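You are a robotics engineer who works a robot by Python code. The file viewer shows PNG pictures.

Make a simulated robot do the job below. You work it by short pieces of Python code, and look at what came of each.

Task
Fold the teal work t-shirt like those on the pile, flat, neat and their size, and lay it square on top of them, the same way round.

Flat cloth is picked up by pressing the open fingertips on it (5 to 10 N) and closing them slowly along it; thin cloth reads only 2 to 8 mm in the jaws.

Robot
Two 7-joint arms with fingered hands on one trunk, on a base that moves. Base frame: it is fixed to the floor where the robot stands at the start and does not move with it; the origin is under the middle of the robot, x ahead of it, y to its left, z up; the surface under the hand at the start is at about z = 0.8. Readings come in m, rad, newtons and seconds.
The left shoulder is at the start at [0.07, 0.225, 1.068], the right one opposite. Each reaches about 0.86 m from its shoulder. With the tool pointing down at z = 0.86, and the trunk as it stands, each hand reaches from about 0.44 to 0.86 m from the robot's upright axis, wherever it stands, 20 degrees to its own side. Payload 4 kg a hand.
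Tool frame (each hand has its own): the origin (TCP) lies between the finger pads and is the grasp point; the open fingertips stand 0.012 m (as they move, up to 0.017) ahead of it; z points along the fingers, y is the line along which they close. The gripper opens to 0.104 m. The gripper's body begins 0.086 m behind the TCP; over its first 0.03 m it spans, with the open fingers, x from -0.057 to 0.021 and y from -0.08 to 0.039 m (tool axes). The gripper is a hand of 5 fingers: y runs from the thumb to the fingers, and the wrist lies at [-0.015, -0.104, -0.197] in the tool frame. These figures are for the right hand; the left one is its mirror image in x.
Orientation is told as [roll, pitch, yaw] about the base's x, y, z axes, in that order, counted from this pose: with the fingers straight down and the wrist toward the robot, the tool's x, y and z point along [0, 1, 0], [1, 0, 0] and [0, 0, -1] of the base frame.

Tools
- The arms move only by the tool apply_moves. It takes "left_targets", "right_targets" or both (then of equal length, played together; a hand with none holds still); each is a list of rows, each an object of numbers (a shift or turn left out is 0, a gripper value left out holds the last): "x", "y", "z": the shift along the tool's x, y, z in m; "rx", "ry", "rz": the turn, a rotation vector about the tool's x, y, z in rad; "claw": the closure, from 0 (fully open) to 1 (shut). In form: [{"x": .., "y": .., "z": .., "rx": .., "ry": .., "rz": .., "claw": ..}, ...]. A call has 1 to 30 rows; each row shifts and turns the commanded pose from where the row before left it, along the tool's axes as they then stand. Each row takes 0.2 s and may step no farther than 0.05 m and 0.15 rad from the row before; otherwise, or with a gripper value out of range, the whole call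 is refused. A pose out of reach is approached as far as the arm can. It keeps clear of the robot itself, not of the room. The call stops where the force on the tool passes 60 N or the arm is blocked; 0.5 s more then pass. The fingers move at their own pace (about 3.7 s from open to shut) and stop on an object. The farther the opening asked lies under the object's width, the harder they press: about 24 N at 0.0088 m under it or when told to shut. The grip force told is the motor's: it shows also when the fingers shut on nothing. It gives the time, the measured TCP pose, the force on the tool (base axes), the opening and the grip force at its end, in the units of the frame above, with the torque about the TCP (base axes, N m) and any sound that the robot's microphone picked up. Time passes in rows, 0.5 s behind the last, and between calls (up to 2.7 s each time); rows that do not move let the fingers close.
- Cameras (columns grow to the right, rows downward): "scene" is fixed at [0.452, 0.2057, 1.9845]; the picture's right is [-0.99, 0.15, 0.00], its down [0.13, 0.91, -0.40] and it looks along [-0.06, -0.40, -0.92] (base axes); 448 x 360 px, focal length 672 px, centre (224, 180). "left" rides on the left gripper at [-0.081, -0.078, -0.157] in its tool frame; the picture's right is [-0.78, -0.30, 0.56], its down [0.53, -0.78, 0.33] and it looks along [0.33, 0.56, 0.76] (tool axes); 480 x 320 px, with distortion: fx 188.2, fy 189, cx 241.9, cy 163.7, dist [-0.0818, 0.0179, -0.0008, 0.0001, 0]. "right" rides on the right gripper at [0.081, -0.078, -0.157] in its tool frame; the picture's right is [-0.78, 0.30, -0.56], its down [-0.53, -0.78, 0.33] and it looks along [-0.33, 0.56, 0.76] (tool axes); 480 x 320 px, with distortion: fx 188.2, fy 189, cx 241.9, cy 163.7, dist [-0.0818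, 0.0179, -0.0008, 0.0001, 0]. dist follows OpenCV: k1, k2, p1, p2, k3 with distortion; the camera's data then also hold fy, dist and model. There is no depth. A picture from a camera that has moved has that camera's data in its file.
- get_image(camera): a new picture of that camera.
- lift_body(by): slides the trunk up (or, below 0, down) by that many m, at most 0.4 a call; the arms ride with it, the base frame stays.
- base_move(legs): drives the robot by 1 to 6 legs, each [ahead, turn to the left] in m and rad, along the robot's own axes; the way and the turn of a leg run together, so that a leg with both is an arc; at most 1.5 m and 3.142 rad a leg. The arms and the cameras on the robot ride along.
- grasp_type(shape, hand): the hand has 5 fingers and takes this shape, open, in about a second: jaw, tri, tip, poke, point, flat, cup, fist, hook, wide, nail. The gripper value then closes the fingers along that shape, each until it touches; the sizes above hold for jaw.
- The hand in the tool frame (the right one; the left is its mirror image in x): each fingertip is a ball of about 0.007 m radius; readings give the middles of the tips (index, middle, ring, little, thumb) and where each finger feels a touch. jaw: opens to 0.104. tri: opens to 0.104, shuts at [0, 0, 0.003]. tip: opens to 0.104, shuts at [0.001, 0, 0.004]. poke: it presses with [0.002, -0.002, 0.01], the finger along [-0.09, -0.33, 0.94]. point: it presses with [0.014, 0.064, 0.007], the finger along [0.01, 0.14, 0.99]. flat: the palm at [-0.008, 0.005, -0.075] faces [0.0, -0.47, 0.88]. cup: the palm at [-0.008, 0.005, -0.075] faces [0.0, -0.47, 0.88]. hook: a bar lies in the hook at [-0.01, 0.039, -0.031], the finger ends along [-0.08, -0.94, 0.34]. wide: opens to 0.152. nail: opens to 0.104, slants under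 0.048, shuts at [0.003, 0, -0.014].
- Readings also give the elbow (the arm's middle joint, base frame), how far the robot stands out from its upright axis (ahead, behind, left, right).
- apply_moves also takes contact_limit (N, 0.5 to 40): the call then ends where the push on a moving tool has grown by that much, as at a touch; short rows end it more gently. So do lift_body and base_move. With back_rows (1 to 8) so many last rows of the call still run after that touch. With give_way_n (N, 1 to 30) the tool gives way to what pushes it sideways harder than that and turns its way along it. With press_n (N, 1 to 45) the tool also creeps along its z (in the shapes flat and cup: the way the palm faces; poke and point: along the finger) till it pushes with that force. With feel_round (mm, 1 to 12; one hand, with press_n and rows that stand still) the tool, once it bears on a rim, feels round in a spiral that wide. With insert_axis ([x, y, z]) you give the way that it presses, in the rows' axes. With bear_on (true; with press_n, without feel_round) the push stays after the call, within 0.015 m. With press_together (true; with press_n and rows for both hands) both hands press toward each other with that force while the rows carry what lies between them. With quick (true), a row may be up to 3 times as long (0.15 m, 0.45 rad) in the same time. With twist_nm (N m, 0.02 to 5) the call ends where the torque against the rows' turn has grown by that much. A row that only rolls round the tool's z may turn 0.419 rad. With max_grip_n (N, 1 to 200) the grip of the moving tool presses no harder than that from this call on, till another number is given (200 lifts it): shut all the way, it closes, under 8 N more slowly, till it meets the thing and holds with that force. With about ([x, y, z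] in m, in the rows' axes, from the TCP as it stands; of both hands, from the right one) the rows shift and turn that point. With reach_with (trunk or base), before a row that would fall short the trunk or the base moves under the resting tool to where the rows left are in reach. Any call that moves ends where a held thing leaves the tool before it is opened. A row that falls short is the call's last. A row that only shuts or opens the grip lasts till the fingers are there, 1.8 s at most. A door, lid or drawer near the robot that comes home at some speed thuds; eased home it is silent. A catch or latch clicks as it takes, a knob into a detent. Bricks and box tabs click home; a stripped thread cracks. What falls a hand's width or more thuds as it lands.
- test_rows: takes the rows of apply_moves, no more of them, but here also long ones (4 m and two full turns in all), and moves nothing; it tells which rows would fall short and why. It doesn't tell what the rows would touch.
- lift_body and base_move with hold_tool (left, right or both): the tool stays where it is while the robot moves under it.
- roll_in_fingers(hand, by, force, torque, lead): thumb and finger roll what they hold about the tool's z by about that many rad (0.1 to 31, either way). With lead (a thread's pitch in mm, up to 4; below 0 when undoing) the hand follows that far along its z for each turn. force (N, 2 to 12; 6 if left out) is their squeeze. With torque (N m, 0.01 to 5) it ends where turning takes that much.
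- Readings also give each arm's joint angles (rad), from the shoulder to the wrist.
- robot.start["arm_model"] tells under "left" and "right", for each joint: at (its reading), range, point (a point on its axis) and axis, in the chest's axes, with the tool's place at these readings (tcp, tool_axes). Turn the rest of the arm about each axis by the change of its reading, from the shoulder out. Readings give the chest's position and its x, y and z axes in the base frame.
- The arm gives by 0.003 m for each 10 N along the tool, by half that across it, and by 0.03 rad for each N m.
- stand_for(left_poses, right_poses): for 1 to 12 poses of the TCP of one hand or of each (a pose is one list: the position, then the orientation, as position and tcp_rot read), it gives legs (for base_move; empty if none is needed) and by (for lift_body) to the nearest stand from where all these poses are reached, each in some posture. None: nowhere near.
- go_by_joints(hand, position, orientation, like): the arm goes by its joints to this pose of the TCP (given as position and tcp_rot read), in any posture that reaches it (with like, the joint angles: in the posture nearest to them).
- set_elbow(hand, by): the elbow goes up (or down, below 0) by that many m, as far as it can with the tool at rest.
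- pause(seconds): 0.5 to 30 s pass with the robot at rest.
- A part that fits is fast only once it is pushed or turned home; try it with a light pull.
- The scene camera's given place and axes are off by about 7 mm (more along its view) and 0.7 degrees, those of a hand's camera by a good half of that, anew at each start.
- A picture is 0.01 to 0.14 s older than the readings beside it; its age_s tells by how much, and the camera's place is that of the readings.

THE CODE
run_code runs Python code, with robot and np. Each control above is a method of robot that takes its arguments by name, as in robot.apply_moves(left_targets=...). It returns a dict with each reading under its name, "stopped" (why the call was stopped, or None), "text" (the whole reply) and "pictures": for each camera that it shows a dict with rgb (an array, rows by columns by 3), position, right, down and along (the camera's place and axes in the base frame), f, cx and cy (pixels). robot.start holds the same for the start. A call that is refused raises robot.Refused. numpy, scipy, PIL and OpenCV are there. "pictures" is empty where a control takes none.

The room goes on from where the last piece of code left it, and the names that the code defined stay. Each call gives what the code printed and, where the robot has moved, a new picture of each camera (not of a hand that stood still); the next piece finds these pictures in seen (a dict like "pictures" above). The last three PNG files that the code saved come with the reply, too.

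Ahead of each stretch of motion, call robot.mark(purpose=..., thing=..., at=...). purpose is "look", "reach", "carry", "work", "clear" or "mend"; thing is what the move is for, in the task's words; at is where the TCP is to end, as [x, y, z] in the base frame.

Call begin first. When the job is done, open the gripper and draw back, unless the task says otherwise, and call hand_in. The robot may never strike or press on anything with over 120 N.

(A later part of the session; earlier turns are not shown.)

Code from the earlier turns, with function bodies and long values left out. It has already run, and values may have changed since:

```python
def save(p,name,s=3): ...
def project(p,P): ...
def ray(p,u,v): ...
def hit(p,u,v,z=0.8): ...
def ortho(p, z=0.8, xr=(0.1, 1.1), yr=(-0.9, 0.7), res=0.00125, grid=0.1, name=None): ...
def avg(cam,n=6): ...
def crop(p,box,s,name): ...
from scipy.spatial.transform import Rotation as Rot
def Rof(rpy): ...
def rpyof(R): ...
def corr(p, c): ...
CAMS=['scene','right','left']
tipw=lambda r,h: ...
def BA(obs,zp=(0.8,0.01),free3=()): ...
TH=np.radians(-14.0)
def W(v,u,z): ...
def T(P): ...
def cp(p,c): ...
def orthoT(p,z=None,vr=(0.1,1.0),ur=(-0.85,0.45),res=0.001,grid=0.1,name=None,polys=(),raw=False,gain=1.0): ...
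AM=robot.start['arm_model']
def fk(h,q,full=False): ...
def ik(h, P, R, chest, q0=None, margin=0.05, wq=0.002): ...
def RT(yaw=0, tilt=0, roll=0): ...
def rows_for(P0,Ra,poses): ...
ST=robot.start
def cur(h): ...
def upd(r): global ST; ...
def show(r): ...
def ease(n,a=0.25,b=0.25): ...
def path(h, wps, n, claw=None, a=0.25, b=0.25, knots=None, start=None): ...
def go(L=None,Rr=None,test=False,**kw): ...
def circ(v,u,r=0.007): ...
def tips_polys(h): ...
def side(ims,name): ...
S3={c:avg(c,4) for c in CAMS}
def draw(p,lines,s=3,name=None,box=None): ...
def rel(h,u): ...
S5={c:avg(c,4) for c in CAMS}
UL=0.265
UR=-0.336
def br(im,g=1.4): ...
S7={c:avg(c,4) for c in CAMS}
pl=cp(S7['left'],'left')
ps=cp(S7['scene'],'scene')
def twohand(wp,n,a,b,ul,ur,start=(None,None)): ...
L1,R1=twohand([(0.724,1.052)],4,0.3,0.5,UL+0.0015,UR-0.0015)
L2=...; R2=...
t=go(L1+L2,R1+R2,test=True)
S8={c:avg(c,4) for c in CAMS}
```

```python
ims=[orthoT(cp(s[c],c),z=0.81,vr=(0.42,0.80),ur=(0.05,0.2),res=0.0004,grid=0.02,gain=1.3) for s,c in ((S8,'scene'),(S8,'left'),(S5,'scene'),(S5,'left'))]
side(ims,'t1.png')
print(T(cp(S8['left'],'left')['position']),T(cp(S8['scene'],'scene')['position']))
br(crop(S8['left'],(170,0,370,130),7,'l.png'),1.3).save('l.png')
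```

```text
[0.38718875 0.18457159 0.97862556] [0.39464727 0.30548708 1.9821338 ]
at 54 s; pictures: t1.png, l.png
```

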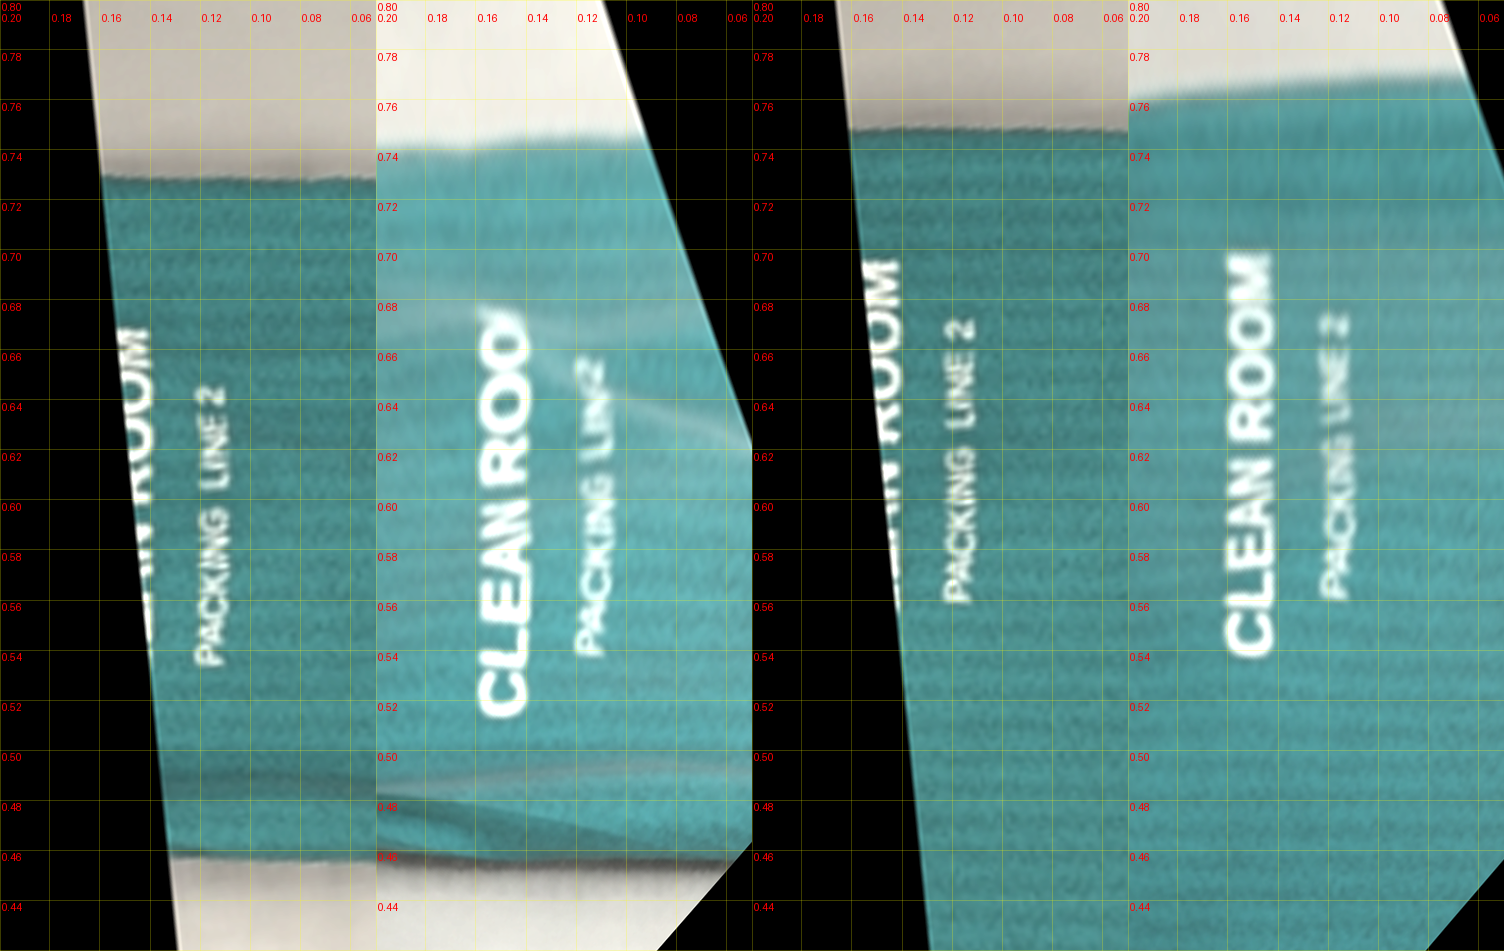

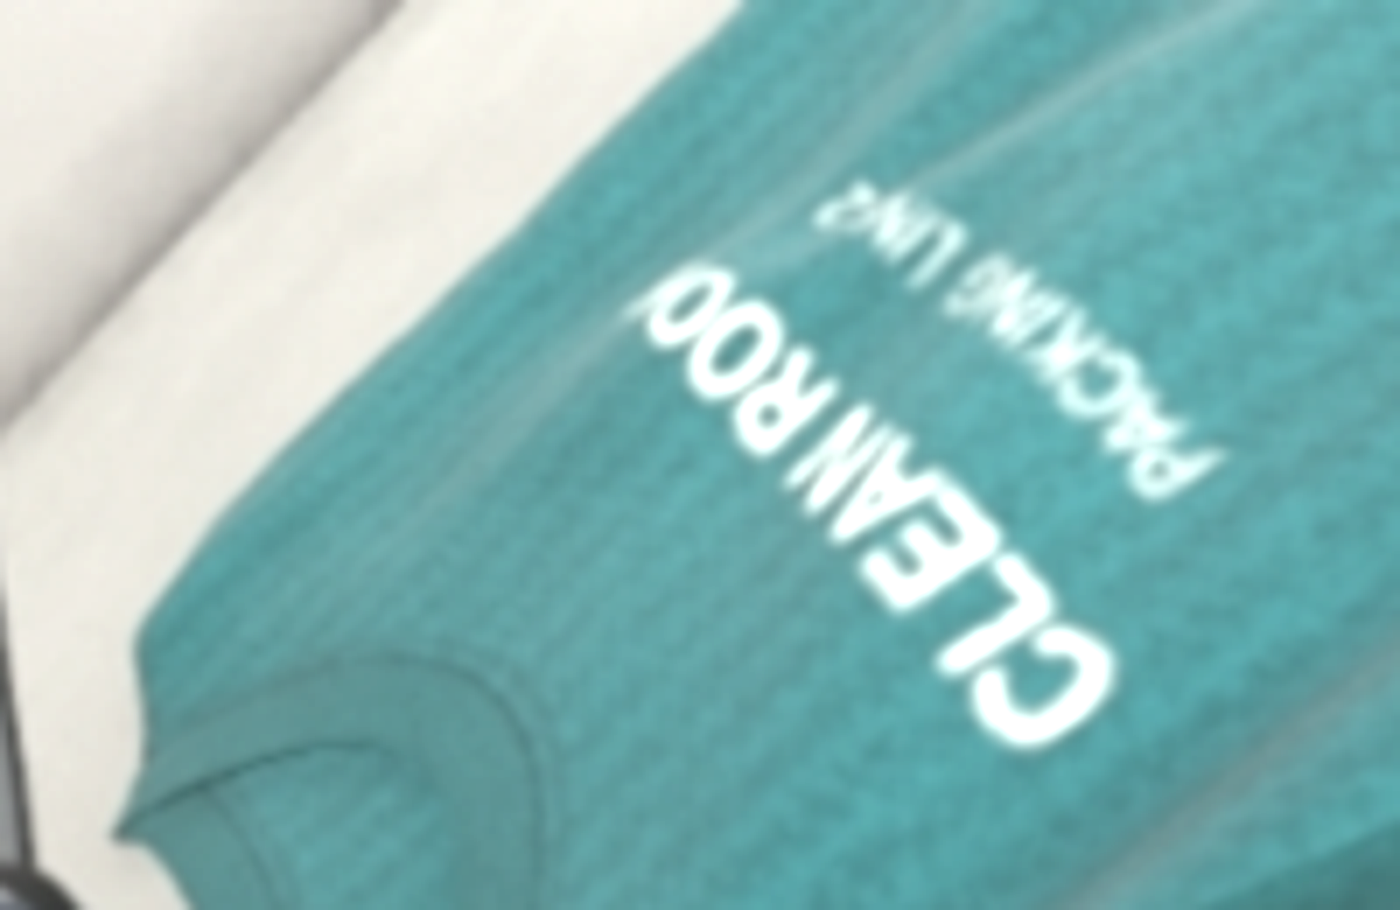

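```python
rng=np.random.default_rng(0)
def chestT(v,u,hd,z): 
    P=W(v,u,z);return (P[0],P[1],P[2],TH+np.radians(hd))
def marg(h,q):
    rg=np.array(AM[h]['range']);return np.minimum(q-rg[:,0],rg[:,1]-q)
def best(h,P,R,ch,n=12,q0=None):
    rg=np.array(AM[h]['range']);out=[]
    for i in range(n):
        s=np.array(ST[h+'_joint angles'] if q0 is None else q0)+(rng.normal(0,0.6,7) if i else 0)
        q,e1,e2,pts=ik(h,P,R,ch,s)
        if e1<0.002 and e2<0.01: out.append((marg(h,q).min(),q,pts))
    return sorted(out,key=lambda x:-x[0])
UM=-0.028
for zc in (1.068,1.17):
  for yaw in (90,75,60):
    for h,v in (('left',0.48),('right',0.705)):
        o=best(h,W(v,UM,0.815),RT(yaw),chestT(0,0,14,zc))
        print(zc,yaw,h,len(o),[(round(m,2),q.round(2).tolist(),T(p[3]).round(2).tolist()) for m,q,p in o[:2]])
def pose(P,R): return list(map(float,P))+list(map(float,rpyof(R)))
for nm,Lp,Rp in (('pick',[pose(W(0.48,UM,0.815),RT(90))],[pose(W(0.705,UM,0.815),RT(90))]),
                 ('place',[pose(W(0.86,-0.468,1.2),RT(0,35)),pose(W(0.53,-0.468,0.89),RT(0,15))],[pose(W(0.86,-0.693,1.2),RT(0,35)),pose(W(0.53,-0.693,0.89),RT(0,15))])):
    try:
        r=robot.stand_for(left_poses=Lp,right_poses=Rp);print(nm,r['text'])
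    except Exception as e: print(nm,e)
```

```text
1.068 90 left 0 []
1.068 90 right 6 [(np.float64(0.75), [1.4, 0.51, -1.36, 0.81, 1.95, -1.25, -1.15], [0.44, -0.27, 1.02]), (np.float64(0.69), [1.33, 0.49, -1.17, 0.81, 1.79, -1.32, -1.12], [0.44, -0.27, 1.0])]
1.068 75 left 0 []
1.068 75 right 8 [(np.float64(0.92), [1.36, 0.61, -1.33, 1.03, 1.8, -1.09, -0.78], [0.43, -0.3, 1.01]), (np.float64(0.83), [1.26, 0.58, -1.12, 1.03, 1.63, -1.18, -0.76], [0.43, -0.3, 0.99])]
1.068 60 left 12 [(np.float64(0.07), [1.55, -0.33, -1.73, 1.3, 1.17, -1.91, 2.4], [0.34, 0.19, 1.06]), (np.float64(0.07), [1.56, -0.33, -1.74, 1.3, 1.18, -1.9, 2.4], [0.34, 0.19, 1.06])]
1.068 60 right 6 [(np.float64(0.85), [1.15, 0.6, -0.96, 1.2, 1.35, -1.15, -0.39], [0.42, -0.31, 0.96]), (np.float64(0.78), [1.08, 0.56, -0.81, 1.2, 1.25, -1.23, -0.41], [0.41, -0.3, 0.94])]
1.17 90 left 0 []
1.17 90 right 4 [(np.float64(0.58), [1.16, 0.39, -1.05, 0.62, 1.7, -1.24, -1.31], [0.43, -0.24, 1.06]), (np.float64(0.58), [1.09, 0.33, -0.73, 0.61, 1.41, -1.34, -1.31], [0.42, -0.22, 1.04])]
1.17 75 left 0 []
1.17 75 right 8 [(np.float64(0.85), [1.19, 0.53, -1.29, 0.89, 1.78, -0.98, -0.93], [0.42, -0.28, 1.06]), (np.float64(0.85), [1.23, 0.54, -1.4, 0.88, 1.87, -0.94, -0.94], [0.43, -0.28, 1.07])]
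1.17 60 left 11 [(np.float64(0.07), [1.16, -0.33, -1.65, 1.19, 0.71, -1.93, 2.28], [0.32, 0.18, 1.05]), (np.float64(0.07), [1.15, -0.33, -1.63, 1.19, 0.69, -1.94, 2.27], [0.31, 0.18, 1.04])]
1.17 60 right 8 [(np.float64(1.0), [1.28, 0.62, -1.56, 1.07, 1.74, -0.73, -0.5], [0.43, -0.31, 1.09]), (np.float64(0.98), [1.08, 0.58, -1.14, 1.07, 1.44, -0.91, -0.5], [0.41, -0.3, 1.04])]
pick legs: [[0.0, -0.464], [0.1677, 0.0], [0.0, 0.464]]
by: 0.0
place legs: [[0.0, -1.374], [0.3824, 0.0], [0.0, 0.85]]
by: 0.2
at 54 s; pictures: scene
```

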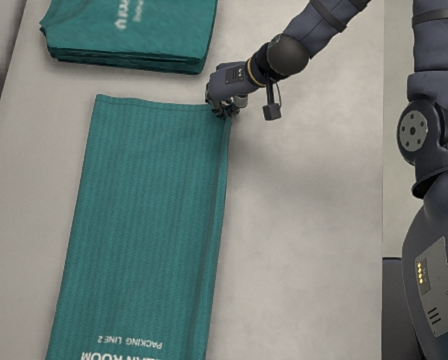

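```python
def rodr(a,t):
    K=np.array([[0,-a[2],a[1]],[a[2],0,-a[0]],[-a[1],a[0],0]]);return np.eye(3)+np.sin(t)*K+(1-np.cos(t))*K@K
# batched IK
AX={h:np.array([np.array(a)/np.linalg.norm(a) for a in AM[h]['axis']]) for h in AM}
KK={h:np.array([[[0,-a[2],a[1]],[a[2],0,-a[0]],[-a[1],a[0],0]] for a in AX[h]]) for h in AM}
def bfk(h,Q):
    m=AM[h];N=len(Q);R=np.tile(np.eye(3),(N,1,1));t=np.zeros((N,3));pts=[];axs=[]
    for i in range(7):
        p=np.array(m['point'][i]);K=KK[h][i];d=Q[:,i]-m['at'][i]
        pts.append(R@p+t);axs.append(R@AX[h][i])
        Ri=np.eye(3)+np.sin(d)[:,None,None]*K+(1-np.cos(d))[:,None,None]*(K@K)
        t=np.einsum('nij,nj->ni',R,p-Ri@p)+t;R=R@Ri
    return R@np.array(m['tcp'])+t,R@np.array(m['tool_axes']).T,np.stack(pts,1),np.stack(axs,1)
def bik(h,Pc,Rc,Q0,its=60,mg=0.02):
    rg=np.array(AM[h]['range']);lo=rg[:,0]+mg;hi=rg[:,1]-mg;mid=rg.mean(1);hw=(rg[:,1]-rg[:,0])/2
    Q=np.clip(Q0.copy(),lo,hi)
    for it in range(its):
        p,r,pts,axs=bfk(h,Q)
        e=np.concatenate([Pc-p,0.2*Rot.from_matrix(Rc@r.transpose(0,2,1)).as_rotvec()],1)
        J=np.concatenate([np.cross(axs,p[:,None]-pts),0.2*axs],2).transpose(0,2,1)
        x=(Q-mid)/hw;wt=np.clip(1.02-np.abs(x)**8,0.02,1)
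        Jw=J*wt[:,None,:]
        Ai=np.linalg.inv(Jw@J.transpose(0,2,1)+2e-4*np.eye(6))
        Pi=Jw.transpose(0,2,1)@Ai
        g=-0.25*np.sign(x)*np.abs(x)**5*(it<its-15)
        dq=np.einsum('nij,nj->ni',Pi,e-np.einsum('nij,nj->ni',J,g))+g
        n=np.abs(dq).max(1,keepdims=True);dq*=np.minimum(1,0.3/(n+1e-9))
        Q=np.clip(Q+dq,lo,hi)
    p,r,pts,axs=bfk(h,Q)
    err=np.linalg.norm(Pc-p,axis=1)+0.1*Rot.from_matrix(Rc@r.transpose(0,2,1)).magnitude()
    m=np.minimum(Q-rg[:,0],rg[:,1]-Q).min(1)
    return Q,np.where(err<0.003,m,-err),pts
SEED={'left':[[1.45,0.5,-1.5,1.3,1.1,-1.1,0.7],[1.3,0.4,-1.4,1.2,-0.5,-1.2,2.2],[1.0,0.8,-1.0,1.6,-0.6,-1.0,2.0],[0.4,1.2,-0.3,1.3,-0.8,-1.0,1.5]],
      'right':[[1.45,0.5,-1.5,1.3,1.1,-1.1,0.3],[1.3,0.5,-1.3,1.0,1.9,-1.2,-1.0],[-0.5,2.1,0.3,1.5,1.6,-0.7,0.6],[0.5,1.3,-0.4,1.3,1.6,-0.9,-0.4]]}
def scan(h,P,R,stands):
    ch=np.array([chestT(*s) for s in stands]);C=Rot.from_euler('z',ch[:,3:4]).as_matrix()
    Pc=np.einsum('nji,nj->ni',C,P-ch[:,:3]);Rc=C.transpose(0,2,1)@R
    return np.max([bik(h,Pc,Rc,np.tile(s,(len(stands),1)).astype(float))[1] for s in SEED[h]],0)
us=[0.0,-0.1,-0.2,-0.3,-0.4,-0.5,-0.6];hs=[-30,-15,0,14,30,45,60]
np.set_printoptions(linewidth=200,suppress=True)
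for v0 in (0.0,-0.06):
  for zc in (1.068,1.17):
    st=[(v0,u,hd,zc) for u in us for hd in hs]
    a=scan('left',W(0.48,UM,0.815),RT(90),st);b=scan('right',W(0.705,UM,0.815),RT(90),st)
    c=scan('left',W(0.865,-0.468,1.2),RT(0,35),st);d=scan('right',W(0.865,-0.693,1.2),RT(0,35),st)
    print('v0',v0,'zc',zc,'cols',hs,' pickL | pickR | place')
    for i,u in enumerate(us):
        k=slice(i*len(hs),(i+1)*len(hs));print(f'{u:5.1f}',a[k].round(2),b[k].round(2),np.minimum(c,d)[k].round(2))
```

```text
v0 0.0 zc 1.068 cols [-30, -15, 0, 14, 30, 45, 60]  pickL | pickR | place
  0.0 [-0.05  0.02  0.11 -0.05 -0.23 -0.36 -0.47] [-0.14 -0.06 -0.01  0.64  0.73  0.77  0.65] [-0.25 -0.24 -0.38 -0.61 -0.81 -0.9  -1.01]
 -0.1 [-0.05 -0.01  0.11  0.17 -0.08 -0.23 -0.37] [-0.35 -0.08 -0.09  0.56  0.77  0.91  0.7 ] [-0.19 -0.15 -0.27 -0.49 -0.71 -0.81 -0.87]
 -0.2 [ 0.02 -0.01  0.1   0.27  0.12 -0.12 -0.29] [-0.35 -0.15 -0.06 -0.01  0.79  0.88  0.91] [-0.16 -0.1  -0.18 -0.34 -0.72 -0.7  -0.82]
 -0.3 [ 0.17  0.13  0.23  0.29  0.31  0.03 -0.21] [-0.47 -0.27 -0.1  -0.05  0.21  0.86  0.98] [-0.13 -0.08 -0.1  -0.23 -0.57 -0.61 -0.74]
 -0.4 [ 0.28  0.16  0.21  0.28  0.33  0.2  -0.15] [-0.7  -0.38 -0.19 -0.1  -0.04  0.29  0.91] [-0.11 -0.06 -0.05 -0.13 -0.34 -0.52 -0.66]
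 -0.5 [ 0.45  0.5   0.24  0.31  0.37  0.3  -0.12] [-0.69 -0.49 -0.3  -0.19 -0.1  -0.05 -0.  ] [-0.13 -0.05 -0.02 -0.08 -0.23 -0.46 -0.58]
 -0.6 [ 0.4   0.68  0.35  0.38  0.44  0.25 -0.1 ] [-0.8  -0.64 -0.42 -0.27 -0.17 -0.11 -0.06] [-0.18 -0.06 -0.01 -0.05 -0.14 -0.45 -0.52]
v0 0.0 zc 1.17 cols [-30, -15, 0, 14, 30, 45, 60]  pickL | pickR | place
  0.0 [-0.06 -0.03  0.05 -0.07 -0.26 -0.38 -0.46] [-0.15 -0.07 -0.02  0.58  0.84  0.83  0.6 ] [-0.22 -0.22 -0.35 -0.61 -0.84 -0.97 -0.99]
 -0.1 [-0.03 -0.03  0.04  0.2  -0.09 -0.27 -0.38] [-0.35 -0.09 -0.04  0.16  0.88  1.02  0.8 ] [-0.19 -0.14 -0.27 -0.5  -0.83 -0.89 -0.91]
 -0.2 [ 0.02  0.02  0.11  0.24  0.13 -0.14 -0.31] [-0.36 -0.16 -0.07 -0.02  0.68  1.01  1.01] [-0.14 -0.08 -0.16 -0.36 -0.72 -0.77 -0.85]
 -0.3 [ 0.17  0.15  0.2   0.26  0.28 -0.01 -0.23] [-0.46 -0.28 -0.12 -0.07 -0.01  0.79  1.11] [-0.11 -0.05 -0.07 -0.23 -0.59 -0.64 -0.79]
 -0.4 [ 0.34  0.25  0.25  0.29  0.33  0.16 -0.2 ] [-0.7  -0.39 -0.2  -0.11 -0.06 -0.01  0.75] [-0.09 -0.03 -0.03 -0.12 -0.34 -0.53 -0.72]
 -0.5 [ 0.56  0.49  0.34  0.35  0.4   0.23 -0.18] [-0.72 -0.5  -0.31 -0.21 -0.12 -0.07 -0.02] [-0.12 -0.03  0.29 -0.05 -0.23 -0.57 -0.6 ]
 -0.6 [ 0.6   0.78  0.52  0.48  0.54 -0.01 -0.08] [-0.83 -0.64 -0.45 -0.29 -0.19 -0.13 -0.08] [-0.18 -0.04  0.5  -0.03 -0.14 -0.46 -0.53]
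v0 -0.06 zc 1.068 cols [-30, -15, 0, 14, 30, 45, 60]  pickL | pickR | place
  0.0 [-0.    0.11  0.15 -0.12 -0.31 -0.44 -0.54] [-0.18 -0.11 -0.06 -0.02  0.61  0.72  0.57] [-0.3  -0.26 -0.4  -0.59 -0.83 -0.94 -1.08]
 -0.1 [-0.01  0.08  0.24  0.12 -0.17 -0.34 -0.46] [-0.26 -0.13 -0.07 -0.03  0.57  0.75  0.69] [-0.25 -0.19 -0.31 -0.48 -0.84 -0.85 -0.92]
 -0.2 [ 0.09  0.15  0.28  0.27 -0.01 -0.23 -0.39] [-0.36 -0.18 -0.1  -0.05 -0.01  0.76  0.9 ] [-0.21 -0.16 -0.22 -0.35 -0.73 -0.76 -0.94]
 -0.3 [ 0.16  0.17  0.25  0.29  0.22 -0.14 -0.33] [-0.47 -0.29 -0.15 -0.09 -0.04  0.3   0.84] [-0.19 -0.13 -0.15 -0.26 -0.5  -0.69 -0.8 ]
 -0.4 [ 0.48  0.19  0.25  0.31  0.33 -0.08 -0.22] [-0.59 -0.4  -0.22 -0.14 -0.08 -0.03  0.26] [-0.17 -0.11 -0.1  -0.18 -0.38 -0.58 -0.71]
 -0.5 [ 0.56  0.33  0.29  0.34  0.39 -0.05 -0.19] [-0.84 -0.52 -0.32 -0.21 -0.14 -0.09 -0.04] [-0.19 -0.11 -0.07 -0.13 -0.27 -0.6  -0.66]
 -0.6 [ 0.56  0.47  0.46  0.42  0.52 -0.03 -0.11] [-0.85 -0.64 -0.42 -0.29 -0.21 -0.15 -0.1 ] [-0.26 -0.12 -0.06 -0.11 -0.2  -0.43 -0.6 ]
v0 -0.06 zc 1.17 cols [-30, -15, 0, 14, 30, 45, 60]  pickL | pickR | place
  0.0 [-0.02  0.05  0.14 -0.16 -0.34 -0.47 -0.55] [-0.2  -0.12 -0.07 -0.03  0.5   0.8   0.64] [-0.28 -0.26 -0.39 -0.62 -0.99 -1.05 -1.06]
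 -0.1 [ 0.02  0.06  0.22  0.1  -0.2  -0.37 -0.49] [-0.28 -0.15 -0.09 -0.04  0.21  0.83  0.81] [-0.23 -0.18 -0.29 -0.45 -0.87 -0.93 -0.99]
 -0.2 [ 0.11  0.15  0.24  0.26 -0.05 -0.24 -0.41] [-0.38 -0.2  -0.12 -0.07 -0.02  0.62  0.94] [-0.2  -0.14 -0.2  -0.36 -0.75 -0.8  -0.93]
 -0.3 [ 0.23  0.21  0.26  0.29  0.2  -0.2  -0.33] [-0.48 -0.3  -0.16 -0.11 -0.05 -0.01  0.68] [-0.17 -0.11 -0.13 -0.25 -0.52 -0.69 -0.87]
 -0.4 [ 0.47  0.28  0.29  0.33  0.37 -0.11 -0.35] [-0.62 -0.41 -0.24 -0.16 -0.1  -0.05 -0.01] [-0.15 -0.09 -0.08 -0.16 -0.39 -0.74 -0.76]
 -0.5 [ 0.66  0.45  0.38  0.4   0.46 -0.05 -0.18] [-0.75 -0.53 -0.32 -0.22 -0.16 -0.11 -0.06] [-0.18 -0.09 -0.05 -0.11 -0.28 -0.64 -0.66]
 -0.6 [ 0.73  0.67  0.53  0.54  0.09 -0.05 -0.12] [-0.88 -0.65 -0.52 -0.31 -0.23 -0.17 -0.12] [-0.25 -0.1  -0.08 -0.09 -0.2  -0.41 -0.61]
at 54 s; pictures: none, as the robot has not moved
```

```python
us=[-0.38,-0.41,-0.44,-0.47,-0.50];hs=[35,40,45,50,55,60]
for v0 in (0.0,0.025):
  for zc in (1.068,1.14):
    st=[(v0,u,hd,zc) for u in us for hd in hs]
    a=scan('left',W(0.48,UM,0.815),RT(90),st);b=scan('right',W(0.705,UM,0.815),RT(90),st)
    print('PICK v0',v0,'zc',zc,'cols',hs)
    for i,u in enumerate(us):
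        k=slice(i*len(hs),(i+1)*len(hs));print(f'{u:5.2f}',a[k].round(2),b[k].round(2))
hs=[-25,-20,-15,-10,-5,0]
for v0 in (0.0,0.025):
  for zc,tl in ((1.15,50),(1.25,50),(1.25,60)):
    st=[(v0,u,hd,zc) for u in us for hd in hs]
    c=scan('left',W(0.85,-0.468,1.2),RT(0,tl),st);d=scan('right',W(0.85,-0.693,1.2),RT(0,tl),st)
    print('PLACE v0',v0,'zc',zc,'tilt',tl,'cols',hs)
    for i,u in enumerate(us):
        k=slice(i*len(hs),(i+1)*len(hs));print(f'{u:5.2f}',c[k].round(2),d[k].round(2))
p=cp(S3['right'],'right');print('table right edge',T(hit(p,866/3,959/3,0.8)).round(3),T(hit(p,899/3,745/3,0.8)).round(3))
```

```text
PICK v0 0.0 zc 1.068 cols [35, 40, 45, 50, 55, 60]
-0.38 [ 0.33  0.29  0.17  0.04 -0.08 -0.16] [-0.02  0.09  0.52  0.73  0.88  0.92]
-0.41 [ 0.34  0.34  0.21  0.07 -0.07 -0.15] [-0.03 -0.02  0.09  0.53  0.73  0.87]
-0.44 [ 0.35  0.36  0.25  0.1  -0.06 -0.14] [-0.05 -0.03 -0.02  0.09  0.52  0.71]
-0.47 [ 0.36  0.37  0.28  0.12 -0.05 -0.15] [-0.07 -0.05 -0.03 -0.02  0.09  0.49]
-0.50 [ 0.38  0.39  0.3   0.13 -0.06 -0.12] [-0.08 -0.07 -0.05 -0.03 -0.02 -0.  ]
PICK v0 0.0 zc 1.14 cols [35, 40, 45, 50, 55, 60]
-0.38 [ 0.32  0.29  0.15 -0.01 -0.1  -0.18] [-0.03 -0.01  0.32  0.61  0.78  0.91]
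-0.41 [ 0.34  0.33  0.19  0.04 -0.09 -0.17] [-0.04 -0.02 -0.01  0.33  0.61  0.77]
-0.44 [ 0.36  0.37  0.22  0.06 -0.09 -0.17] [-0.06 -0.04 -0.02 -0.01  0.32  0.59]
-0.47 [ 0.38  0.39  0.25  0.07 -0.09 -0.12] [-0.08 -0.06 -0.04 -0.02 -0.01  0.25]
-0.50 [ 0.4   0.43  0.26  0.07 -0.1  -0.13] [-0.09 -0.08 -0.06 -0.04 -0.03 -0.01]
PICK v0 0.025 zc 1.068 cols [35, 40, 45, 50, 55, 60]
-0.38 [ 0.33  0.33  0.24  0.12 -0.01 -0.1 ] [0.09 0.54 0.75 0.91 0.93 0.96]
-0.41 [ 0.34  0.34  0.29  0.17  0.03 -0.08] [-0.02  0.09  0.55  0.76  0.9   0.95]
-0.44 [ 0.35  0.36  0.33  0.2   0.06 -0.07] [-0.03 -0.02  0.09  0.54  0.75  0.89]
-0.47 [ 0.36  0.37  0.37  0.23  0.08 -0.07] [-0.05 -0.03 -0.02  0.09  0.52  0.72]
-0.50 [ 0.37  0.38  0.39  0.25  0.09 -0.07] [-0.07 -0.05 -0.03 -0.02 -0.    0.48]
PICK v0 0.025 zc 1.14 cols [35, 40, 45, 50, 55, 60]
-0.38 [ 0.32  0.32  0.24  0.11 -0.03 -0.12] [-0.01  0.36  0.64  0.82  0.95  1.06]
-0.41 [ 0.33  0.34  0.28  0.15 -0.01 -0.1 ] [-0.02 -0.01  0.37  0.64  0.81  0.94]
-0.44 [ 0.35  0.36  0.32  0.18  0.03 -0.1 ] [-0.04 -0.02 -0.01  0.36  0.63  0.8 ]
-0.47 [ 0.36  0.38  0.35  0.2   0.04 -0.1 ] [-0.06 -0.04 -0.02 -0.01  0.33  0.6 ]
-0.50 [ 0.39  0.4   0.37  0.22  0.04 -0.1 ] [-0.08 -0.06 -0.04 -0.03 -0.01  0.24]
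PLACE v0 0.0 zc 1.15 tilt 50 cols [-25, -20, -15, -10, -5, 0]
-0.38 [ 0.83  0.78  0.63  0.46  0.28 -0.02] [-0.04 -0.02  0.33  0.64  0.83  0.98]
-0.41 [0.84 0.87 0.71 0.56 0.39 0.2 ] [-0.03 -0.01  0.41  0.65  0.82  0.99]
-0.44 [0.86 0.9  0.8  0.65 0.49 0.32] [-0.03 -0.01  0.41  0.61  0.78  0.94]
-0.47 [0.88 0.92 0.88 0.73 0.58 0.41] [-0.03 -0.01  0.37  0.57  0.74  0.9 ]
-0.50 [0.91 0.94 0.96 0.81 0.66 0.5 ] [-0.03 -0.01  0.32  0.52  0.69  0.84]
PLACE v0 0.0 zc 1.25 tilt 50 cols [-25, -20, -15, -10, -5, 0]
-0.38 [0.88 0.8  0.65 0.49 0.32 0.09] [-0.03 -0.01  0.47  0.71  0.88  1.03]
-0.41 [0.88 0.88 0.73 0.58 0.42 0.24] [-0.03 -0.01  0.49  0.67  0.84  1.  ]
-0.44 [0.9  0.93 0.82 0.67 0.51 0.35] [-0.02 -0.    0.45  0.64  0.8   0.96]
-0.47 [0.95 0.96 0.9  0.75 0.6  0.44] [-0.02  0.1   0.41  0.59  0.75  0.91]
-0.50 [0.99 0.99 0.97 0.83 0.68 0.52] [-0.03  0.07  0.36  0.54  0.7   0.86]
PLACE v0 0.0 zc 1.25 tilt 60 cols [-25, -20, -15, -10, -5, 0]
-0.38 [0.9  0.79 0.64 0.49 0.33 0.12] [-0.03 -0.01  0.53  0.65  0.82  0.98]
-0.41 [0.95 0.88 0.73 0.58 0.43 0.25] [-0.02  0.11  0.43  0.62  0.79  0.95]
-0.44 [0.97 0.96 0.81 0.66 0.51 0.36] [-0.02  0.19  0.41  0.59  0.75  0.91]
-0.47 [0.99 1.   0.89 0.74 0.6  0.44] [-0.02  0.15  0.38  0.55  0.71  0.87]
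-0.50 [0.97 1.05 0.97 0.82 0.68 0.52] [-0.04  0.11  0.35  0.52  0.67  0.82]
PLACE v0 0.025 zc 1.15 tilt 50 cols [-25, -20, -15, -10, -5, 0]
-0.38 [0.75 0.8  0.68 0.53 0.37 0.2 ] [-0.01  0.41  0.62  0.79  0.95  1.1 ]
-0.41 [0.78 0.8  0.76 0.62 0.47 0.31] [-0.01  0.39  0.59  0.75  0.91  1.06]
-0.44 [0.78 0.82 0.84 0.7  0.55 0.4 ] [-0.01  0.36  0.55  0.71  0.86  1.02]
-0.47 [0.8  0.84 0.88 0.78 0.64 0.49] [-0.    0.32  0.5   0.66  0.82  0.97]
-0.50 [0.84 0.87 0.91 0.86 0.71 0.57] [-0.02  0.27  0.45  0.61  0.76  0.91]
PLACE v0 0.025 zc 1.25 tilt 50 cols [-25, -20, -15, -10, -5, 0]
-0.38 [0.79 0.83 0.69 0.55 0.39 0.23] [-0.    0.46  0.64  0.8   0.96  1.12]
-0.41 [0.82 0.85 0.78 0.63 0.49 0.33] [0.17 0.43 0.61 0.77 0.92 1.08]
-0.44 [0.88 0.86 0.86 0.72 0.57 0.42] [0.15 0.4  0.57 0.72 0.88 1.03]
-0.47 [0.9  0.88 0.92 0.8  0.65 0.51] [0.12 0.36 0.52 0.68 0.83 0.98]
-0.50 [0.87 0.92 0.95 0.87 0.73 0.59] [0.06 0.31 0.48 0.63 0.78 0.93]
PLACE v0 0.025 zc 1.25 tilt 60 cols [-25, -20, -15, -10, -5, 0]
-0.38 [0.87 0.83 0.69 0.54 0.4  0.24] [0.12 0.41 0.59 0.75 0.91 1.07]
-0.41 [0.88 0.88 0.77 0.63 0.49 0.34] [0.2  0.38 0.56 0.72 0.87 1.03]
-0.44 [0.89 0.94 0.85 0.71 0.57 0.43] [0.08 0.36 0.53 0.68 0.83 0.99]
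-0.47 [0.9  0.96 0.93 0.79 0.65 0.51] [0.14 0.34 0.5  0.64 0.79 0.94]
-0.50 [0.86 0.95 0.99 0.87 0.73 0.59] [0.1  0.3  0.46 0.6  0.75 0.89]
table right edge [ 0.332 -0.758  0.8  ] [ 0.533 -0.757  0.8  ]
at 54 s; pictures: none, as the robot has not moved
```

```python
robot.mark(purpose='clear',thing='teal work t-shirt, near fold',at=[0.52,-0.24,0.97])
cl=[0.9,0.82,0.73,0.65,0.58,0.52,0.47,0.42]
def rel2(h):
    P,Ra=cur(h);v0,u0,z0=T(P)
    dv=[0,0.002,0.004,0.006,0.008,0.009,0.009,0.008];dz=[0,0,0.001,0.003,0.008,0.017,0.03,0.047]
    return [(W(v0-a,u0,z0+b),RT(),c) for a,b,c in zip(dv,dz,cl)]
L1,R1=rel2('left'),rel2('right')
L2=path('left',[(W(0.462,0.266,0.93),RT(3)),(np.array([0.53,0.14,0.97]),RT(14))],10,claw=0.35,a=0.0,b=0.5,start=L1[-1][:2])
R2=path('right',[(W(0.48,-0.30,0.94),RT(8)),(np.array([0.53,-0.24,0.97]),RT(29))],10,claw=0.35,a=0.0,b=0.5,start=R1[-1][:2])
t=go(L1+L2,R1+R2,test=True)
if 'every row is in reach' in t['text']:
    r=go(L1+L2,R1+R2)
    r=upd(robot.lift_body(by=0.07));show(r);print(r['text'])
```

```text
every row is in reach
left 
left_targets max step 0.017 0.049
right_targets max step 0.0441 0.071
stopped None t 57.7 chest [0.0001, -0.0003, 1.0671]
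left vuz [0.4807 0.2635 0.9702] rpy [0.  0.2 0. ] F [-1.3  1.7 -0.5] w 0.0662 g 0.1 q [1.705, 0.764, -1.403, 2.011, 1.164, -1.552, 1.218]
right vuz [ 0.5712 -0.1048  0.9709] rpy [-0.2  0.  15. ] F [-1.9 -0.5 -1. ] w 0.0692 g 0.0 q [-0.494, 2.325, 0.511, 2.002, 1.709, -0.672, 0.709]
stopped None t 59.1 chest [0.0006, -0.0002, 1.1381]
left vuz [0.4812 0.2636 1.0391] rpy [0.  0.3 0. ] F [-0.3  0.9  0.2] w 0.0662 g 0.0 q [1.71, 0.766, -1.414, 2.012, 1.164, -1.545, 1.222]
right vuz [ 0.5725 -0.1048  1.0404] rpy [-0.2  0.  14.9] F [-0.9 -0.1 -0.3] w 0.0692 g 0.0 q [-0.501, 2.323, 0.515, 1.998, 1.703, -0.674, 0.709]
time_s: 59.1
left_position: [0.5307, 0.1393, 1.0391]
left_tcp_rot: [0.0, 0.005, 0.0]
left_ft_force: [-0.1, 1.0, 0.2]
left_ft_torque: [-0.07, 0.01, -0.04]
left_width: 0.0662
left_gripper_force: 0.0
left_shape: jaw
left_fingertips: [[-0.0054, 0.0409, 0.0041], [0.0111, 0.0395, 0.0041], [0.0285, 0.0416, 0.0004], [0.0425, 0.0405, -0.0119], [0.0004, -0.0422, 0.003]]
left_joint angles: [1.71, 0.766, -1.414, 2.012, 1.164, -1.545, 1.222]
left_elbow: [0.319, 0.439, 1.176]
right_position: [0.5301, -0.2402, 1.0404]
right_tcp_rot: [-0.003, 0.0, 0.26]
right_ft_force: [-0.9, 0.1, -0.3]
right_ft_torque: [0.15, -0.11, -0.07]
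right_width: 0.0692
right_gripper_force: 0.0
right_shape: jaw
right_fingertips: [[0.0061, 0.0411, 0.0039], [-0.011, 0.0409, 0.0042], [-0.0277, 0.0413, 0.0002], [-0.0431, 0.0428, -0.0135], [0.0003, -0.0425, 0.0035]]
right_joint angles: [-0.501, 2.323, 0.515, 1.998, 1.703, -0.674, 0.709]
right_elbow: [0.197, -0.459, 1.334]
trunk travel left (down, up): [-0.633, 0.307]
robot x, y, heading: [0.0036, -0.0032, 0.003]
stands out: [0.6, 0.27, 0.51, 0.54]
chest position: [0.0006, -0.0002, 1.1381]
chest axes: [[1.0, 0.0, -0.0005], [0.0, 1.0, 0.0001], [0.0005, -0.0001, 1.0]]
at 59 s; pictures: scene, right, left
```

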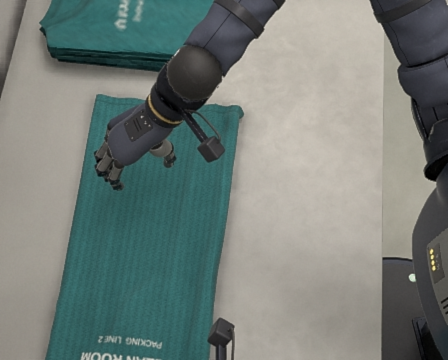

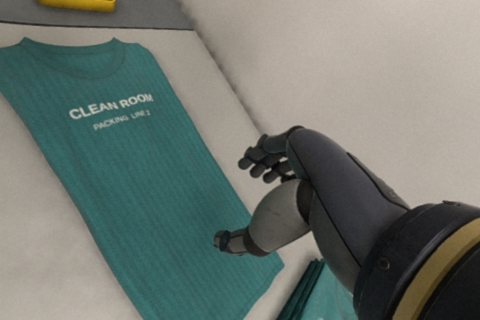

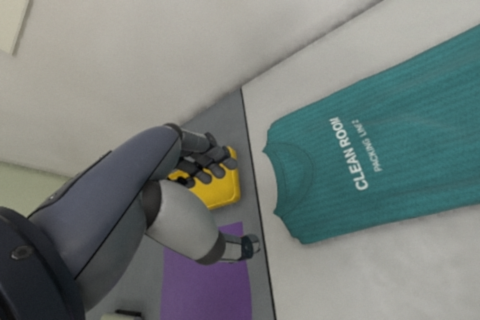

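```python
S9={c:avg(c,4) for c in CAMS};ST9=ST
ims=[orthoT(cp(S9[c],c),z=0.815,vr=(0.38,0.82),ur=(-0.45,0.4),res=0.0006,grid=0.05,gain=1.35,name=f'{c}.png') for c in CAMS]
```

```text
at 59 s; pictures: scene.png, right.png, left.png
```

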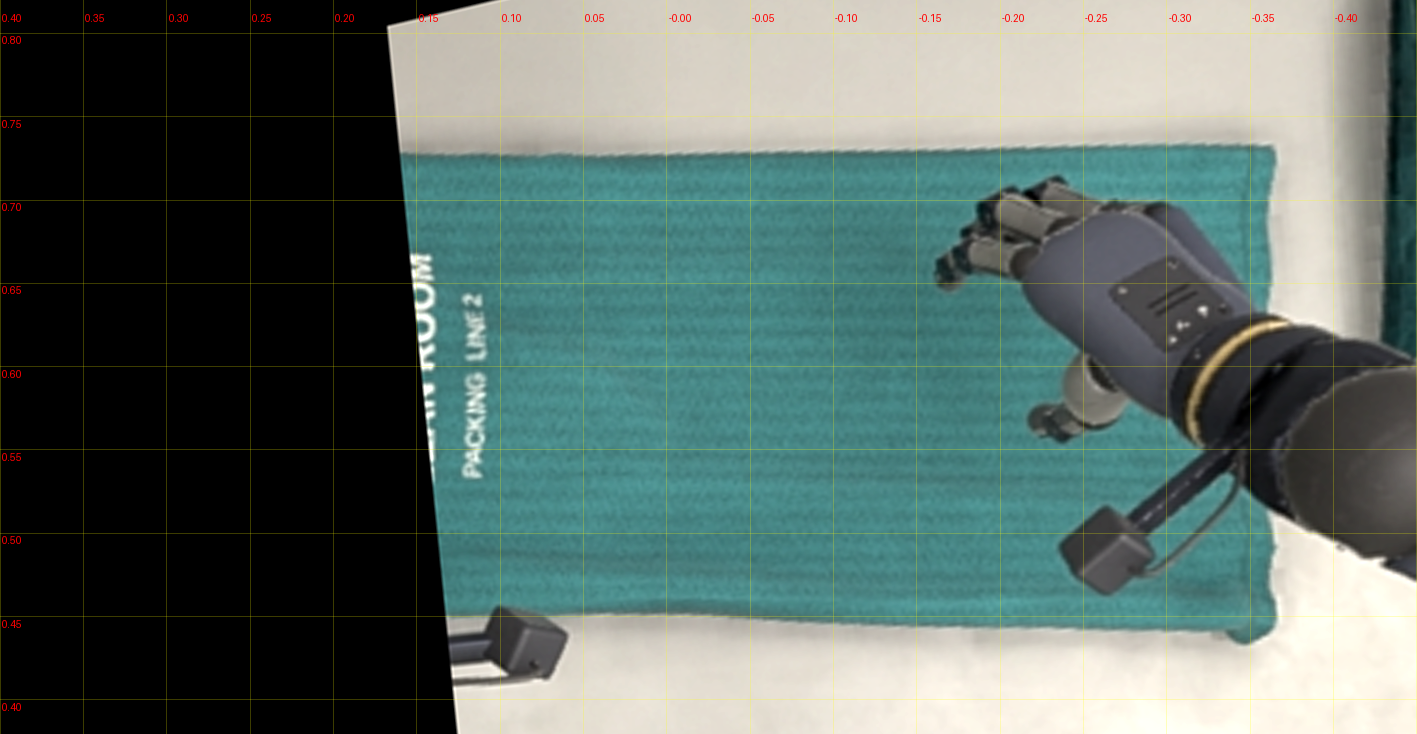

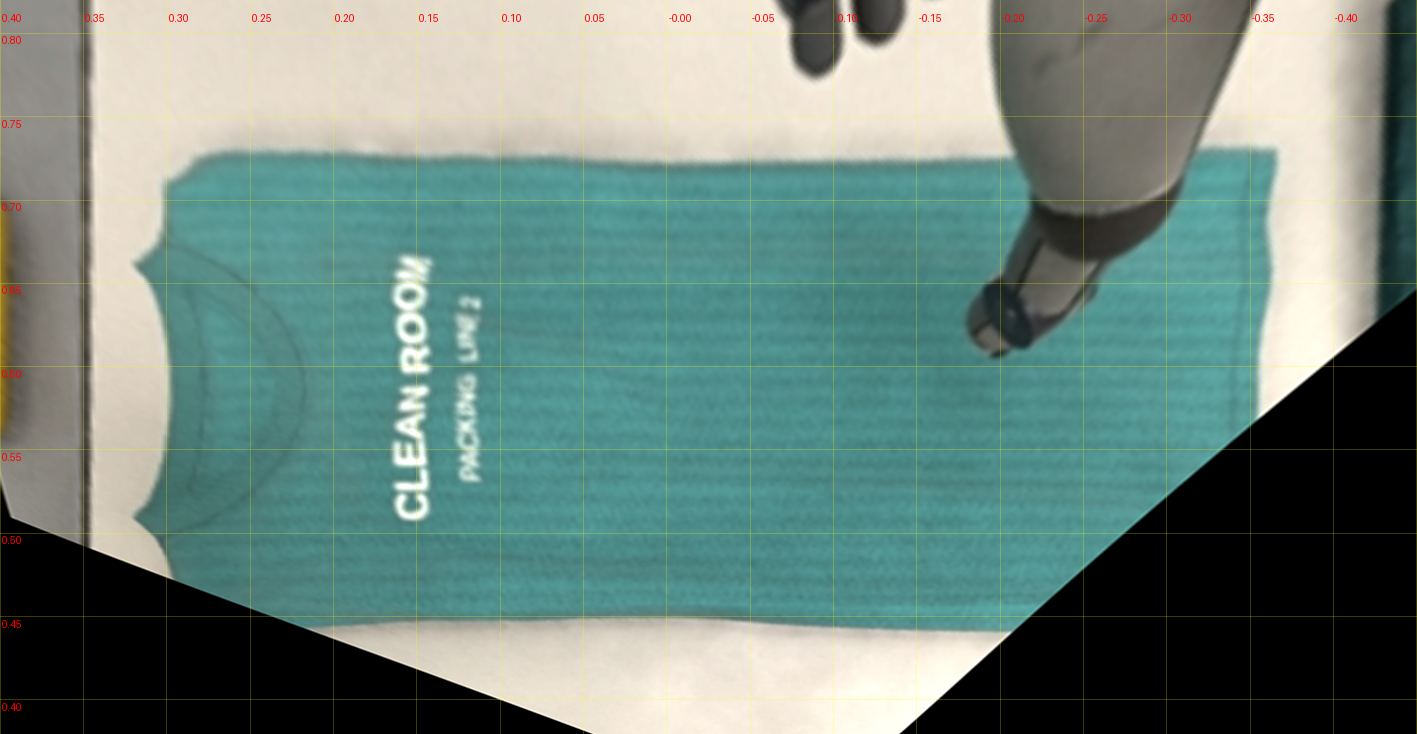

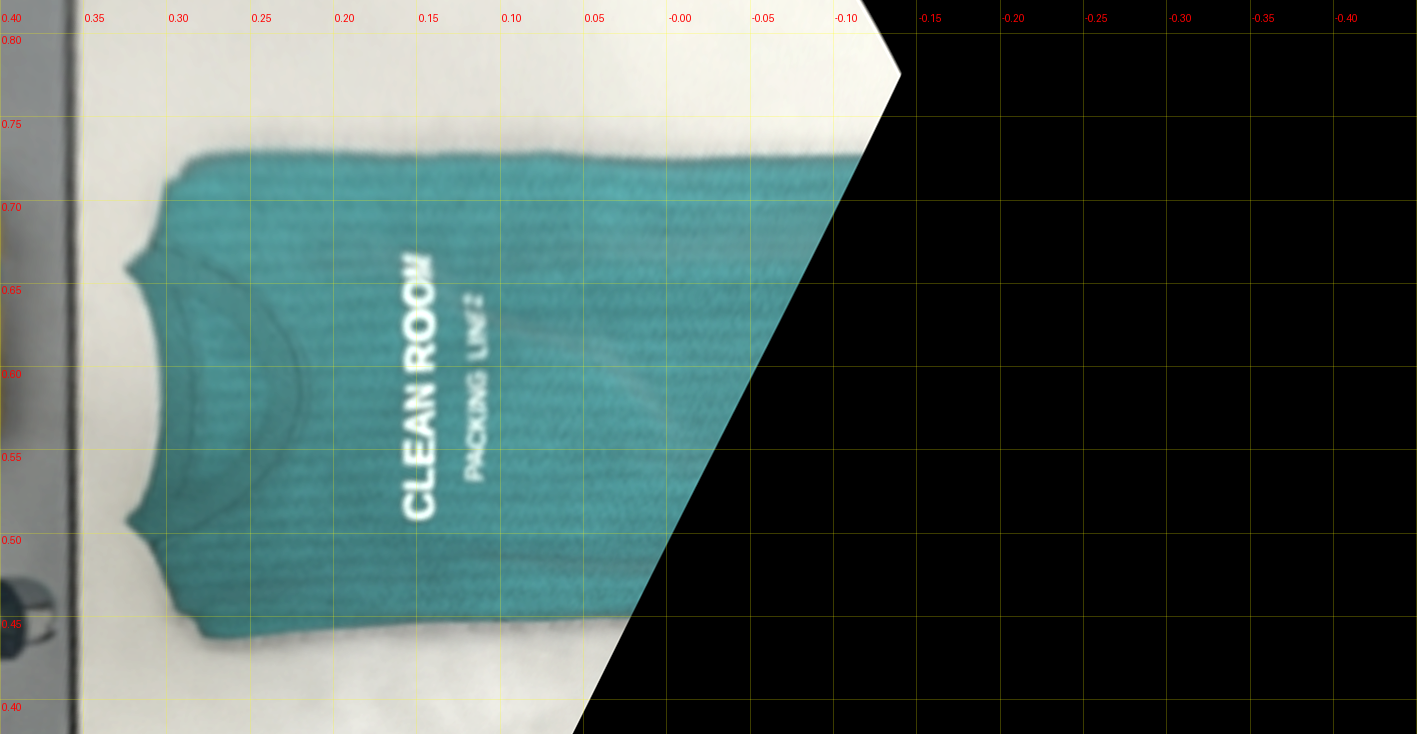

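```python
robot.mark(purpose='reach',thing='teal work t-shirt, middle of the strip (from a stand that also reaches the pile)',at=W(0.703,-0.03,0.815).tolist())
r=upd(robot.base_move(legs=[[0.0,float(np.radians(-104.0))]]));show(r);print(r['text'])
```

```text
stopped None t 63.9 chest [-0.0001, 0.0002, 1.138]
left vuz [ 0.1439 -0.5291  1.0392] rpy [   0.     0.3 -103.6] F [0.6 0.9 0.6] w 0.0662 g 0.0 q [1.71, 0.768, -1.414, 2.012, 1.164, -1.545, 1.22]
right vuz [-0.2362 -0.5305  1.041 ] rpy [ -0.2   0.  -88.6] F [ 0.1 -1.  -0.8] w 0.0692 g 0.0 q [-0.497, 2.321, 0.515, 2.002, 1.702, -0.674, 0.71]
time_s: 63.9
left_position: [0.0116, -0.5482, 1.0392]
left_tcp_rot: [0.0, 0.005, -1.808]
left_ft_force: [0.8, 0.7, 0.6]
left_ft_torque: [-0.05, 0.04, 0.04]
left_width: 0.0662
left_gripper_force: 0.0
left_shape: jaw
left_fingertips: [[-0.0054, 0.0409, 0.0041], [0.0111, 0.0395, 0.0041], [0.0285, 0.0416, 0.0004], [0.0425, 0.0405, -0.0119], [0.0004, -0.0422, 0.003]]
left_joint angles: [1.71, 0.768, -1.414, 2.012, 1.164, -1.545, 1.22]
left_elbow: [0.353, -0.412, 1.176]
right_position: [-0.3575, -0.4576, 1.041]
right_tcp_rot: [-0.003, 0.0, -1.546]
right_ft_force: [-0.1, -1.0, -0.8]
right_ft_torque: [0.05, -0.12, -0.01]
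right_width: 0.0692
right_gripper_force: 0.0
right_shape: jaw
right_fingertips: [[0.0061, 0.0411, 0.0039], [-0.011, 0.0409, 0.0042], [-0.0277, 0.0413, 0.0002], [-0.0431, 0.0428, -0.0135], [0.0003, -0.0425, 0.0035]]
right_joint angles: [-0.497, 2.321, 0.515, 2.002, 1.702, -0.674, 0.71]
right_elbow: [-0.493, -0.082, 1.334]
trunk travel left (down, up): [-0.633, 0.307]
robot x, y, heading: [0.0007, -0.0006, -1.802]
stands out: [0.6, 0.27, 0.51, 0.54]
chest position: [-0.0001, 0.0002, 1.138]
chest axes: [[-0.2346, -0.9721, -0.0002], [0.9721, -0.2346, -0.0003], [0.0002, -0.0002, 1.0]]
at 64 s; pictures: scene, right, left
```

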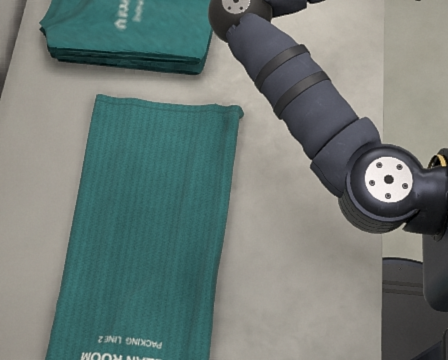

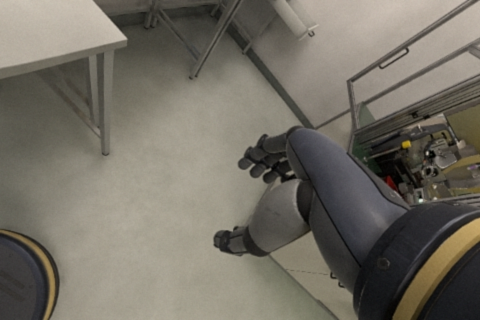

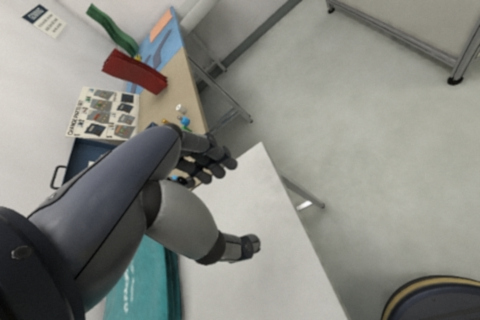

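```python
S10={c:avg(c,3) for c in CAMS};ST10=ST
def circ3(v,u,r,z): return [(v+r*np.cos(a),u+r*np.sin(a),z) for a in np.linspace(0,2*np.pi,25)]
for c in ('right','left'):
    br(draw(cp(S10[c],c),[(circ3(0,-0.37,0.28,0.0),(255,0,0,255)),(circ3(0,0,0.27,0.25),(0,255,255,255)),([(0.158,0,0.8),(0.158,-0.757,0.8),(0.6,-0.757,0.8)],(255,0,255,255))]),1.4).save(f'{c}.png')
orthoT(cp(S10['right'],'right'),z=0.0,vr=(-1.2,1.0),ur=(-2.2,0.3),res=0.002,grid=0.2,gain=1.4,name='t1.png')
p=cp(S10['right'],'right');print('leg foot',T(hit(p,105.5,155,0.0)).round(3))
p=cp(S10['left'],'left');print('leg foot',T(hit(p,324,206,0.0)).round(3))
```

```text
leg foot [ 0.185 -0.719  0.   ]
leg foot [ 0.181 -0.712  0.   ]
at 64 s; pictures: right.png, left.png, t1.png
```

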